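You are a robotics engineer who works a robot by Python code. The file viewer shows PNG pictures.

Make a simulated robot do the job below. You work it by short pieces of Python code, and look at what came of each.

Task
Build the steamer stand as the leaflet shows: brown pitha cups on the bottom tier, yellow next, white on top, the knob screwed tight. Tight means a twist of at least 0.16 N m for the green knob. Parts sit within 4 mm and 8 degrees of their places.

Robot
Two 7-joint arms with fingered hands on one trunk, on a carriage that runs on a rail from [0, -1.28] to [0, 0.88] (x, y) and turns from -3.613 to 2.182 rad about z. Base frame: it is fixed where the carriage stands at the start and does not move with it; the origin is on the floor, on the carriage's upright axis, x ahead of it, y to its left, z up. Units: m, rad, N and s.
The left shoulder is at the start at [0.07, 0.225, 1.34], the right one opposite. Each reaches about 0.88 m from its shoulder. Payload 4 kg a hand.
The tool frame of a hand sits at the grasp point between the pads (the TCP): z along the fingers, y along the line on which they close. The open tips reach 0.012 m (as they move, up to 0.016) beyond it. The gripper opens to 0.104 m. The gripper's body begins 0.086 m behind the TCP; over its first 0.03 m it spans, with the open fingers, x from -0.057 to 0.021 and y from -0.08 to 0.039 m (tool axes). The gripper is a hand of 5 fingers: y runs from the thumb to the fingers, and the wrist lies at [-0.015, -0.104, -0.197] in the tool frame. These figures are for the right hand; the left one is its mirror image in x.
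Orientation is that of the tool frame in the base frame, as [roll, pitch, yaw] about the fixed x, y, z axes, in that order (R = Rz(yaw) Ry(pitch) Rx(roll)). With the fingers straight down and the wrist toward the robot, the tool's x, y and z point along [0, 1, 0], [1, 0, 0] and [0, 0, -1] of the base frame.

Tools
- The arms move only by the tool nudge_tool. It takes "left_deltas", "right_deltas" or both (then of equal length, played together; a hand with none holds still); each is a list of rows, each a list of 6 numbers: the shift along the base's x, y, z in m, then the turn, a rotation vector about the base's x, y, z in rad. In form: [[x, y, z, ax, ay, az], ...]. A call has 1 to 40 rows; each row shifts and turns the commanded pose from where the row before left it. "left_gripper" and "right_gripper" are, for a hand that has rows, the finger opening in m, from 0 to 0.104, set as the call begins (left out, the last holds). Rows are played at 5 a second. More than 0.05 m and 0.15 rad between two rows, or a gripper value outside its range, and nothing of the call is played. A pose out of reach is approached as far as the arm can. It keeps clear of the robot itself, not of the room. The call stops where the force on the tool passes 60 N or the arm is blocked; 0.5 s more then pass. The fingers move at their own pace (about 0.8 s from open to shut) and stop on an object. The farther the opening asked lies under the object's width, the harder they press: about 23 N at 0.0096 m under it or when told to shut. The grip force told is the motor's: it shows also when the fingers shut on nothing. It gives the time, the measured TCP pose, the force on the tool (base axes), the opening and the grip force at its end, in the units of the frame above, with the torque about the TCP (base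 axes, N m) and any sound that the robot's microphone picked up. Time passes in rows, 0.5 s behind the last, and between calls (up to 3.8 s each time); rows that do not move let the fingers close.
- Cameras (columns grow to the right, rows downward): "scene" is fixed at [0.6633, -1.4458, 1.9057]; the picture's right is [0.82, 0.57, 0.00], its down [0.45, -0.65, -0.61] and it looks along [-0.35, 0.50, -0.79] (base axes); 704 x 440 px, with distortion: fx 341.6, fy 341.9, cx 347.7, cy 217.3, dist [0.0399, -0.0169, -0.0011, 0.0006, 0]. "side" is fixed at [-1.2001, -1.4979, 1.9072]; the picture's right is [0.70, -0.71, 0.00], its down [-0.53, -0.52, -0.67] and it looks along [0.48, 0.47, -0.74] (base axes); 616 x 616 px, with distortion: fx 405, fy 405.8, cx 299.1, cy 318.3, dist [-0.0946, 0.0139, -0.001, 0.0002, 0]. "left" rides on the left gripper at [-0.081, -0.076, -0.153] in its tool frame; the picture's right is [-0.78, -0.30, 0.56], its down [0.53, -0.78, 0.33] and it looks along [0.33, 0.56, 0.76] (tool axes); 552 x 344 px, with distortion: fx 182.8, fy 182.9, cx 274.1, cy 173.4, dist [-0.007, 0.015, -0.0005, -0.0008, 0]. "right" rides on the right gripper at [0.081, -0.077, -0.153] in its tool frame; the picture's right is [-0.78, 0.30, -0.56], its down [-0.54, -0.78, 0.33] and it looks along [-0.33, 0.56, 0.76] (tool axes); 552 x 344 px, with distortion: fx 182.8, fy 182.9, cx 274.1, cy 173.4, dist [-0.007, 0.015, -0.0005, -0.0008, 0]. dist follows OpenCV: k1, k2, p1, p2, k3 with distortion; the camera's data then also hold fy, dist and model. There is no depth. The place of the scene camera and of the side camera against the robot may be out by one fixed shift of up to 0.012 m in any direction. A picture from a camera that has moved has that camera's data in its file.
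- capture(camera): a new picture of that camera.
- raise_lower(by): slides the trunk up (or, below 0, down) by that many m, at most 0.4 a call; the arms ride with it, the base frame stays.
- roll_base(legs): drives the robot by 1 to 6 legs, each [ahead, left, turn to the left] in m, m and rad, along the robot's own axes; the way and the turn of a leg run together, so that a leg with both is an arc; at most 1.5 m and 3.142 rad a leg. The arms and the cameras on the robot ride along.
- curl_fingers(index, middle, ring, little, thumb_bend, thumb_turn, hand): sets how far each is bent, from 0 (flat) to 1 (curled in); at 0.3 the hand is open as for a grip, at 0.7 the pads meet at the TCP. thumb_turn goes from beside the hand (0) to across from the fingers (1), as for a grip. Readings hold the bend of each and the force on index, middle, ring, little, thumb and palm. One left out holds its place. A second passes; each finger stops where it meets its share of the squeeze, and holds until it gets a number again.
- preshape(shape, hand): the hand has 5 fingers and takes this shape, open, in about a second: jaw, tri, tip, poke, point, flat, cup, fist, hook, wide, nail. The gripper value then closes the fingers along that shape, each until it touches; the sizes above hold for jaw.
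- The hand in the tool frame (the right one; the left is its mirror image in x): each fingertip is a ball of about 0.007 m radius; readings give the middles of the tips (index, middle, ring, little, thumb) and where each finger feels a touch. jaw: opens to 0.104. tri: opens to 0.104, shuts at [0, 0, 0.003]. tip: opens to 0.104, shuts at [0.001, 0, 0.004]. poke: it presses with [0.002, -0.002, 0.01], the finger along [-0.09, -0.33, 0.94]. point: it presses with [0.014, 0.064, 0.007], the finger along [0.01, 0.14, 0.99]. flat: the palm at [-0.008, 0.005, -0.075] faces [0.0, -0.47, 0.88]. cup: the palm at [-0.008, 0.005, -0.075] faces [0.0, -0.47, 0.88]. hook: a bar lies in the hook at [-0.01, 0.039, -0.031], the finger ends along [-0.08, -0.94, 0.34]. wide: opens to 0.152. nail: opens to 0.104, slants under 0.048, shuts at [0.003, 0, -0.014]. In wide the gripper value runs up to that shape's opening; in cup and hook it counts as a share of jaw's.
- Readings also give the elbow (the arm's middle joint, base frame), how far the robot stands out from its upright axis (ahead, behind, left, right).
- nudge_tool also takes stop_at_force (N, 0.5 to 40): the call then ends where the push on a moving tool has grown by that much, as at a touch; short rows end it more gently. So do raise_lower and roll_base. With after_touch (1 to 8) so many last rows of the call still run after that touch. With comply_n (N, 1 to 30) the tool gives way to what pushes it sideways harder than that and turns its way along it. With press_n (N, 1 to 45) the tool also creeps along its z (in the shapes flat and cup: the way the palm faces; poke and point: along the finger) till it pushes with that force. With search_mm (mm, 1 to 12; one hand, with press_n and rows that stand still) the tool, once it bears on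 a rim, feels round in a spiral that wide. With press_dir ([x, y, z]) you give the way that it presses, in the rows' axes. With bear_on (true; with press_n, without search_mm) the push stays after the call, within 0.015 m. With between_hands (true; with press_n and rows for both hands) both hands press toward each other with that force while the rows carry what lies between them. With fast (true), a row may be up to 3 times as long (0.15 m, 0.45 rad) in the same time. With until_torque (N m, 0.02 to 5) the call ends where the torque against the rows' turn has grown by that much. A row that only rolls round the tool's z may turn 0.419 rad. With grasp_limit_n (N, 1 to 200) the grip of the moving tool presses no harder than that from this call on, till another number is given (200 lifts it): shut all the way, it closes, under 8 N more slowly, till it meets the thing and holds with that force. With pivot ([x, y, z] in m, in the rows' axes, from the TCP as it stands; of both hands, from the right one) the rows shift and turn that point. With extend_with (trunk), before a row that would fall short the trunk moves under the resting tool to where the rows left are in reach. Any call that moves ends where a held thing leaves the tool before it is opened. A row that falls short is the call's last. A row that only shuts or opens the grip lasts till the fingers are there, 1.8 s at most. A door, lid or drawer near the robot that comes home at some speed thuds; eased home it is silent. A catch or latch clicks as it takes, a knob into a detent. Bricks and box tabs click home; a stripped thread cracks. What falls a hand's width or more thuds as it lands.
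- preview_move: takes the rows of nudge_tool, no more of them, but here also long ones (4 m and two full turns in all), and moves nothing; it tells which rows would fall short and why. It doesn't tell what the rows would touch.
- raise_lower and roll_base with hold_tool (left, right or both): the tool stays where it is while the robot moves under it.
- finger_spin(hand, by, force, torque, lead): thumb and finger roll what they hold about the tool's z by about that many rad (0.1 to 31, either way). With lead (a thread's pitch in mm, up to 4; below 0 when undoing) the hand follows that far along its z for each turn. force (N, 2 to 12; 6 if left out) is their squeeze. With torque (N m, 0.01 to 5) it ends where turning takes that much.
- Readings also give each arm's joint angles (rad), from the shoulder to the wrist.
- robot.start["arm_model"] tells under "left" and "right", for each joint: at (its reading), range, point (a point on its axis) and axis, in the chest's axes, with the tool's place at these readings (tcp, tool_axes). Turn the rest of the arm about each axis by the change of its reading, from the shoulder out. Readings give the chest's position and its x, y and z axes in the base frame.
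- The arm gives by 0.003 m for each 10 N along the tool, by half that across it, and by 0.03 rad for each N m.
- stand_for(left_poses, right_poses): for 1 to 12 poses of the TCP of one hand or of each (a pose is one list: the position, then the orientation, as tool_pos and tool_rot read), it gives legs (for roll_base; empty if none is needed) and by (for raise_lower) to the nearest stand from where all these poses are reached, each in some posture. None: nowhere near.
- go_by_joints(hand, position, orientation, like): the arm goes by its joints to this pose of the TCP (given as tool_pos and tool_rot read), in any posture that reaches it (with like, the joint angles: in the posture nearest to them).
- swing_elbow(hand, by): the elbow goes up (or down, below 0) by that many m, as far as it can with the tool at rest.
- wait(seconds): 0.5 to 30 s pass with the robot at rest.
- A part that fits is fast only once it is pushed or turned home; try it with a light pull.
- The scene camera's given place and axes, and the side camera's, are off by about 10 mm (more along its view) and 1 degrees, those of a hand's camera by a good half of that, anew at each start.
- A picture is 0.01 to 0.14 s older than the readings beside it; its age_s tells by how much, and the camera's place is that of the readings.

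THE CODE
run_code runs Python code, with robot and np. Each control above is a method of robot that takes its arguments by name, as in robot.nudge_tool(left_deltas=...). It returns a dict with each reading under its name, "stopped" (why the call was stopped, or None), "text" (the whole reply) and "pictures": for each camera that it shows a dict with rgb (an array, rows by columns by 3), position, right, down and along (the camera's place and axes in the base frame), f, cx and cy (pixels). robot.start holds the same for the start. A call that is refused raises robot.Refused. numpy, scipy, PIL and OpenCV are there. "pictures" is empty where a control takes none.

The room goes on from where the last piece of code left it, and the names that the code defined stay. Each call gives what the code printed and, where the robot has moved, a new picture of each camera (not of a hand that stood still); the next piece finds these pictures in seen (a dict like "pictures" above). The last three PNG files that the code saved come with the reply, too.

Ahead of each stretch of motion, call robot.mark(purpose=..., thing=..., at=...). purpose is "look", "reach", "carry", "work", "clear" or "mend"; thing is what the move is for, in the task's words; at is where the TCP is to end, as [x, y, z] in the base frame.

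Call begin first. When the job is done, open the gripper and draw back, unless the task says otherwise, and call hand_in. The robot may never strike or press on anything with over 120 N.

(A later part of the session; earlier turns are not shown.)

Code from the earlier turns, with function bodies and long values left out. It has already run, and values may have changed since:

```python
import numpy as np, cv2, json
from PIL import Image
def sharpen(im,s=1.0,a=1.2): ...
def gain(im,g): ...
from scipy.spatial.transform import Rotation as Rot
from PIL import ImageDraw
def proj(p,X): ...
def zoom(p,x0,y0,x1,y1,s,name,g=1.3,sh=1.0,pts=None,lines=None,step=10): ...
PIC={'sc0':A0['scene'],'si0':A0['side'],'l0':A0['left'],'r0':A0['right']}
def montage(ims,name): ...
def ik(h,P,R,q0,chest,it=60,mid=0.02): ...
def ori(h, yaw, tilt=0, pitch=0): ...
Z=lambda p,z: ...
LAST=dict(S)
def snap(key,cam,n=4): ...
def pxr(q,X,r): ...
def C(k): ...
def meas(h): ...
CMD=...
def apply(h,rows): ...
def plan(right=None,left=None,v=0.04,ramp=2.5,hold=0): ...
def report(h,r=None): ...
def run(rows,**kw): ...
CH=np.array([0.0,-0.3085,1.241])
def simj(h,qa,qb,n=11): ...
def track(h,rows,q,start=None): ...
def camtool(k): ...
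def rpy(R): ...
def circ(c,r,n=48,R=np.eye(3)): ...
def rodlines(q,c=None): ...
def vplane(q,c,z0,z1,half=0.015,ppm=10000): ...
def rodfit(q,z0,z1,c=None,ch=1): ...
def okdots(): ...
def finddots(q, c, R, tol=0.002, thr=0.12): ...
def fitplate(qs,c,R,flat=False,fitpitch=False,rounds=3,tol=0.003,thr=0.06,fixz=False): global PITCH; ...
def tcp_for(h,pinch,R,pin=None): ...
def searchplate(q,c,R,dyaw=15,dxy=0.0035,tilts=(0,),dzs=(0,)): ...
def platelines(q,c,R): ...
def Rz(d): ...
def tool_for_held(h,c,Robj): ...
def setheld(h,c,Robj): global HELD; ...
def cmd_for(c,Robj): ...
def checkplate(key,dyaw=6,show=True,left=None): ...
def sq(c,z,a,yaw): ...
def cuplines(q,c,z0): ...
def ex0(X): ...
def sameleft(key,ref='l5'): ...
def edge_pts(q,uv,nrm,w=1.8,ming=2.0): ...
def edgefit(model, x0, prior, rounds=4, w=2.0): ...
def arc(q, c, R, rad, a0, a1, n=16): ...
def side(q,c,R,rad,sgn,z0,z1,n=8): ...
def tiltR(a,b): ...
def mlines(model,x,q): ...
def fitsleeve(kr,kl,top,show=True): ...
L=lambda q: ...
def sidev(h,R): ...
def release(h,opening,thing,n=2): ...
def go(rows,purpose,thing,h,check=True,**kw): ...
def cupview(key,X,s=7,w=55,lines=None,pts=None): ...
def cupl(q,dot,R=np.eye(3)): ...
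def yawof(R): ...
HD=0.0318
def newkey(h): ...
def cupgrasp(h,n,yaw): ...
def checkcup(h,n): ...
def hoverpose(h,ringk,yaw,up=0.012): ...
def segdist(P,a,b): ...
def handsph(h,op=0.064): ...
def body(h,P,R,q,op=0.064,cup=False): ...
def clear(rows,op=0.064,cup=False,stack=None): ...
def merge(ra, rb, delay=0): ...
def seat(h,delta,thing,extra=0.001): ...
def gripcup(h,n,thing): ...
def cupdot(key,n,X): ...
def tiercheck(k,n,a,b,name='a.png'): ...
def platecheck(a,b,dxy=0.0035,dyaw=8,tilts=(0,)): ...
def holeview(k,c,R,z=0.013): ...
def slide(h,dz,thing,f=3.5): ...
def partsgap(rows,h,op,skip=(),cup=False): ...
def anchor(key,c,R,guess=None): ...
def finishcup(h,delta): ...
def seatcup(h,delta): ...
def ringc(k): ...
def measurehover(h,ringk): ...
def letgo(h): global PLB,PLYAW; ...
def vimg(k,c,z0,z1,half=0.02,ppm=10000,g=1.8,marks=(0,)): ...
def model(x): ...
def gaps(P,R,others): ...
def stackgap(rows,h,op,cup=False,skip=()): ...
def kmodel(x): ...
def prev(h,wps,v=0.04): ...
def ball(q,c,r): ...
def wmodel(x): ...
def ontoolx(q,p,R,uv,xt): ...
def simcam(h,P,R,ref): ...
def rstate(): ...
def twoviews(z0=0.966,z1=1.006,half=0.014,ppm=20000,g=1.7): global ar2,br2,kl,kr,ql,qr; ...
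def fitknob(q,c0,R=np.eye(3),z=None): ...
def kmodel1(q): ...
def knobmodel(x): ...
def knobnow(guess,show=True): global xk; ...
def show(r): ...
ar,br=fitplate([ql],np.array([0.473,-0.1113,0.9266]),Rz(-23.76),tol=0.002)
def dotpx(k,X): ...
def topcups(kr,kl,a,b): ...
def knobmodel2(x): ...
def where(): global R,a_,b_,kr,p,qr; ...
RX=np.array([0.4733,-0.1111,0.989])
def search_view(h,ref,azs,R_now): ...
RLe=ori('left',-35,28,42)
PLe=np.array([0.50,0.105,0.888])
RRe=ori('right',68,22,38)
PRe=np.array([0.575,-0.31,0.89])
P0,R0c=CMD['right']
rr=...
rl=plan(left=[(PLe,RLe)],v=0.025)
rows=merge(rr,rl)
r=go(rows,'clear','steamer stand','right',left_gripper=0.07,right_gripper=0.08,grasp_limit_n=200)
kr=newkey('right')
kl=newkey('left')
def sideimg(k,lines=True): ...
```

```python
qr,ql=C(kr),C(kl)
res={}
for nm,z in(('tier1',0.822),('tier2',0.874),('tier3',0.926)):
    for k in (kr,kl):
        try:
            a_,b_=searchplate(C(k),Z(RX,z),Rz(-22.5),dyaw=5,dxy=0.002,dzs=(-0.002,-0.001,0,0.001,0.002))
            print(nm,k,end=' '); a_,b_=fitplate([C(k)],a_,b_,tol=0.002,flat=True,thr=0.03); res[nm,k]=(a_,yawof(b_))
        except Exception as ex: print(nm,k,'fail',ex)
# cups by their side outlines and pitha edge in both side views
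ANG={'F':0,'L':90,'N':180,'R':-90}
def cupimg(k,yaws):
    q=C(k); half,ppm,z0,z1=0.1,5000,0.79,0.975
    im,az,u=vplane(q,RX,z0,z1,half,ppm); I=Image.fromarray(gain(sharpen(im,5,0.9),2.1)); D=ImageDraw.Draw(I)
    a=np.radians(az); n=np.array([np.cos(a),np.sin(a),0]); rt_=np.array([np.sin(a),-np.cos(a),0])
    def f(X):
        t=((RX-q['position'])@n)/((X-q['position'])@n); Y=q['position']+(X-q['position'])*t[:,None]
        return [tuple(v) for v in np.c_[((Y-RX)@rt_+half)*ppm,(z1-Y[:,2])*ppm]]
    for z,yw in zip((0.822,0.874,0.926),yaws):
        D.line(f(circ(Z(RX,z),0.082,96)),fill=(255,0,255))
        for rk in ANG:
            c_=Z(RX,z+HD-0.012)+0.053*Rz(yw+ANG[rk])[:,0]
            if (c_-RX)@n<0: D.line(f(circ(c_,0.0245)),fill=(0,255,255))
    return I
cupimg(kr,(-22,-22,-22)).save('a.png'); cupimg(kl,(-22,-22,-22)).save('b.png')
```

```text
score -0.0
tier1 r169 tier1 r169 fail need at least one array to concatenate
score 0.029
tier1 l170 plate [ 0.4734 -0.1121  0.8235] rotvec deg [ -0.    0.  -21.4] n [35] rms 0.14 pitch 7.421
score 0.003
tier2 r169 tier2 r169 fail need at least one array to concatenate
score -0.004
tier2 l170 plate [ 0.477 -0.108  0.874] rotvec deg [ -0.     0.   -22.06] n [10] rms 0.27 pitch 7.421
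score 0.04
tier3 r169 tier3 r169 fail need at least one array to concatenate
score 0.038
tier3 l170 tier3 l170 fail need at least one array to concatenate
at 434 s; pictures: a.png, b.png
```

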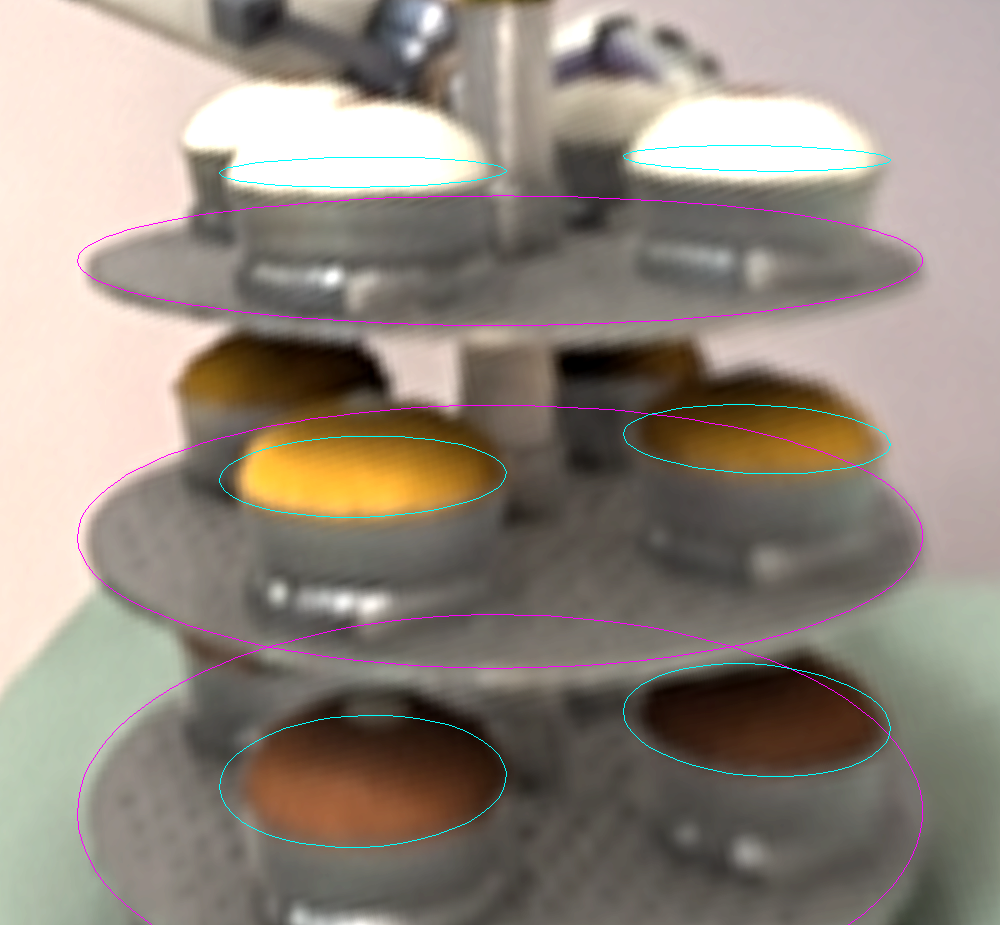

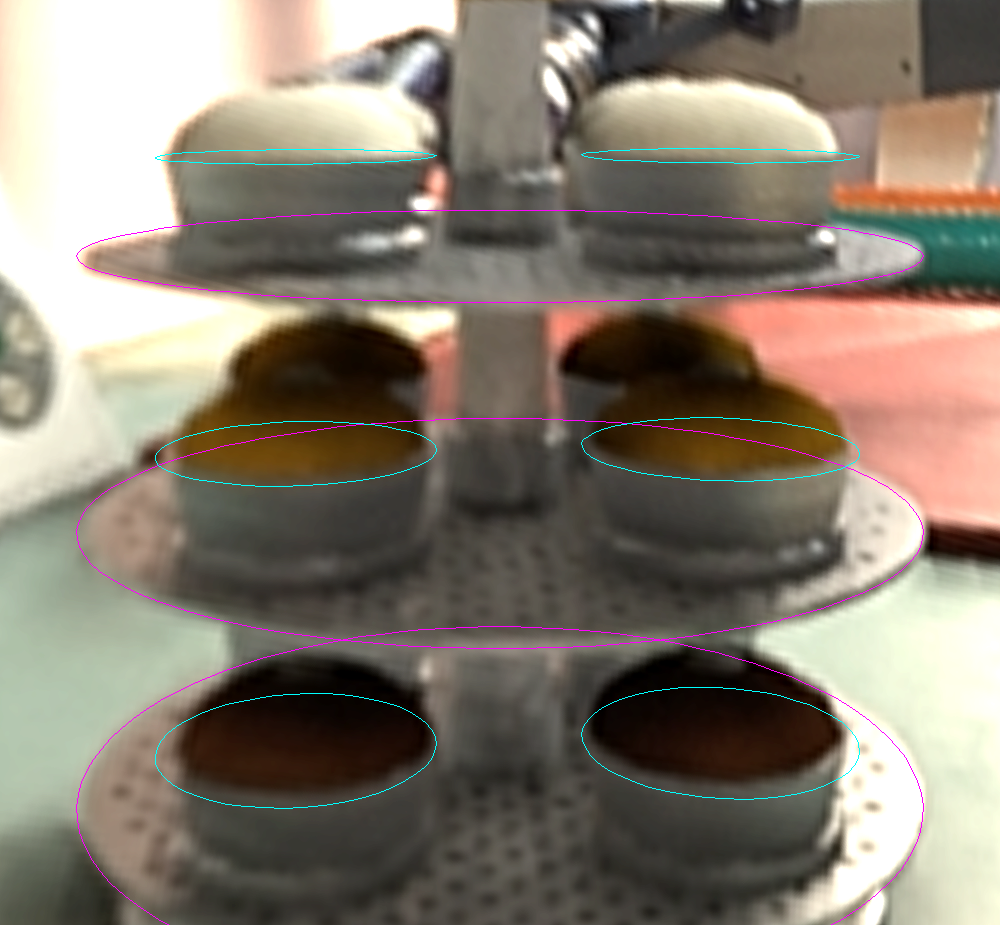

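```python
snap('scE','scene',6); snap('siE','side',6)
A0=PIC['sc0']; A1=PIC['scE']
f=lambda p_:np.asarray(p_.get('f32',p_['rgb']),np.float32)
d=np.abs(cv2.GaussianBlur(f(A0),(0,0),1)-cv2.GaussianBlur(f(A1),(0,0),1)).max(2)
montage([zoom(A0,230,90,620,440,2,None,step=100),zoom(A1,230,90,620,440,2,None,step=100)],'a.png')
Image.fromarray(np.clip(d*5,0,255).astype(np.uint8)).resize((1408,880)).save('b.png')
print(LAST['left_opening'],LAST['right_opening'],LAST['left_finger forces'],LAST['right_finger forces'])
```

```text
0.071 0.081 [0.0, 0.0, 0.0, 0.1, 0.0, 0.0] [0.0, 0.0, 0.1, 0.1, 0.0, 0.1]
at 434 s; pictures: a.png, b.png
```

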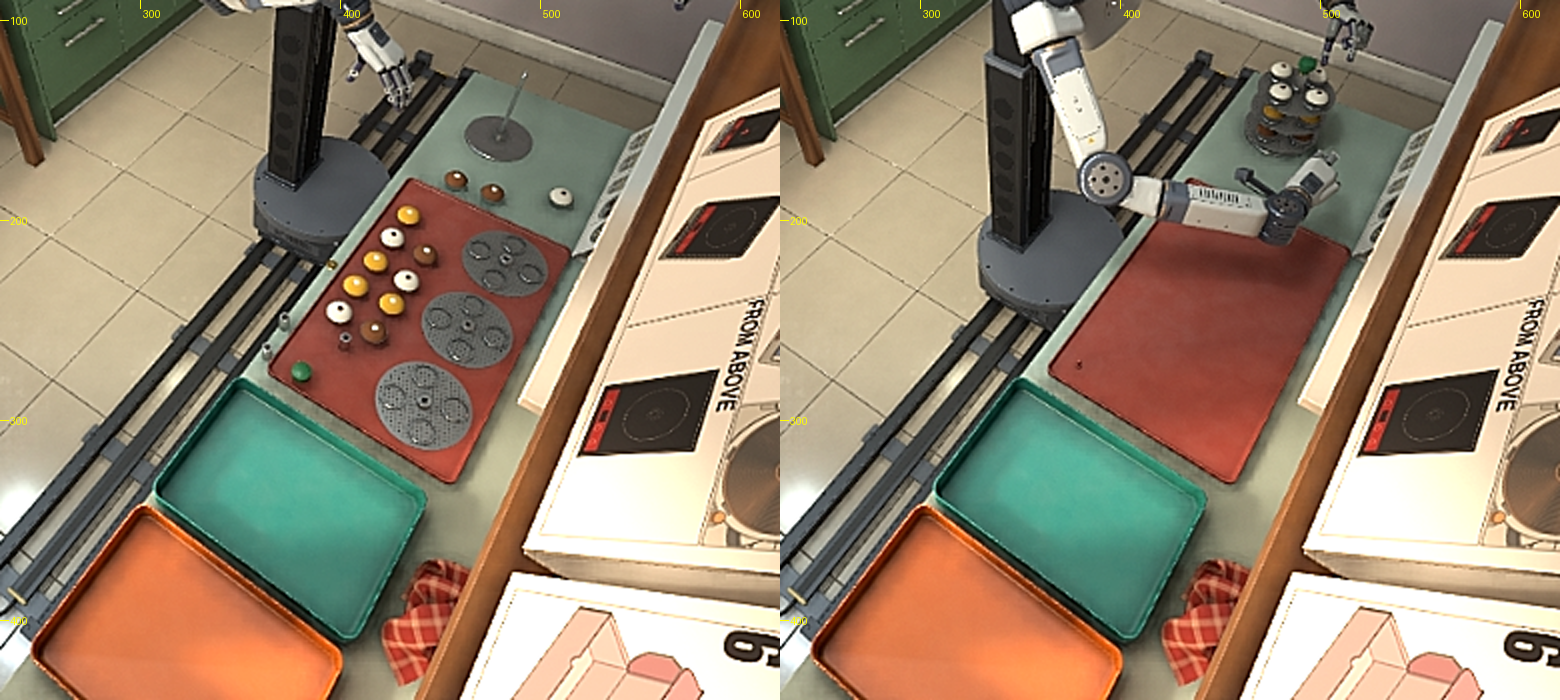

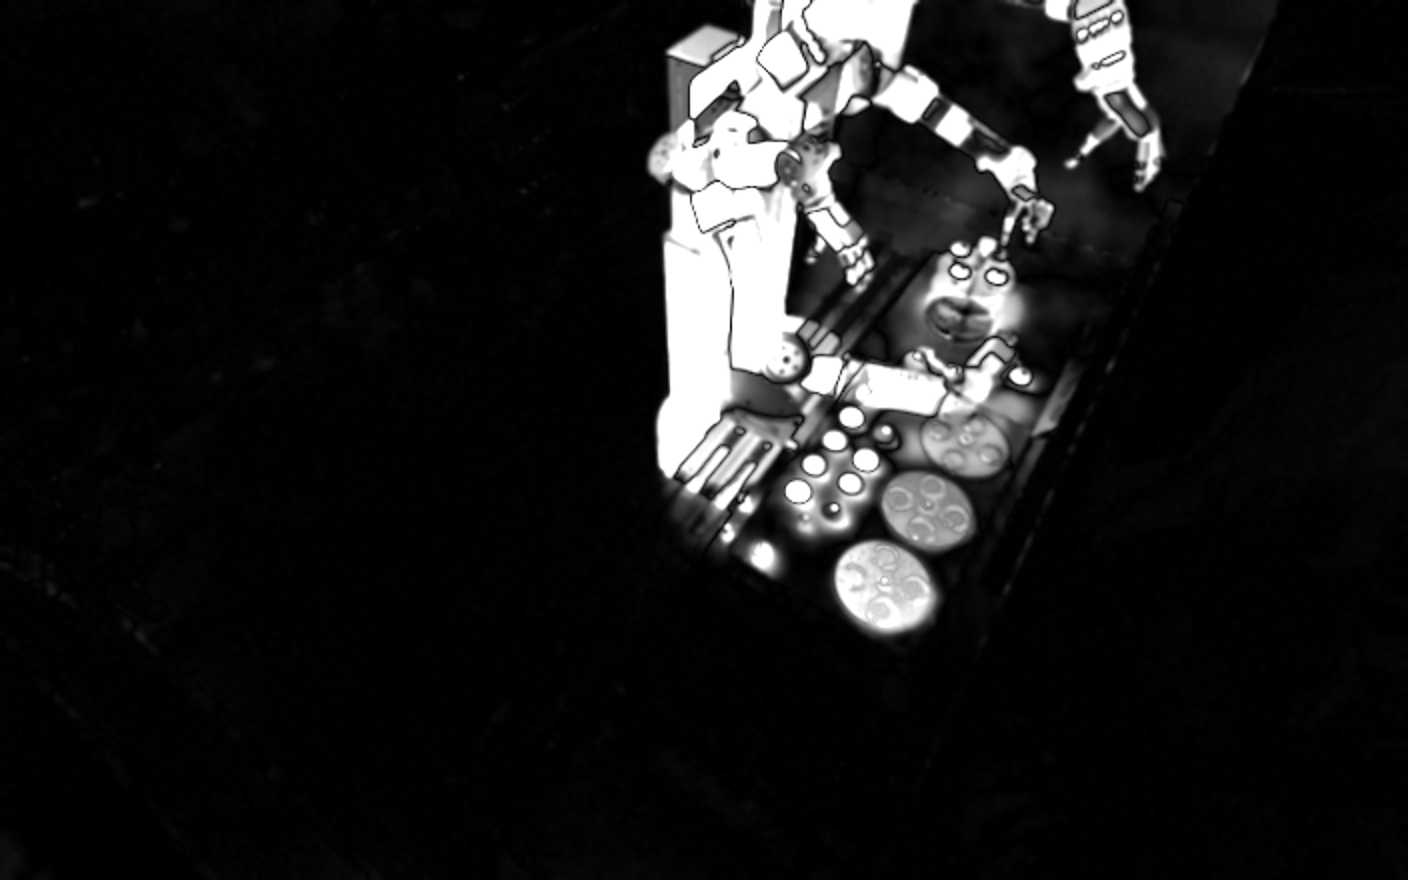

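Request:
hand_in()

```text
Handed in.
```

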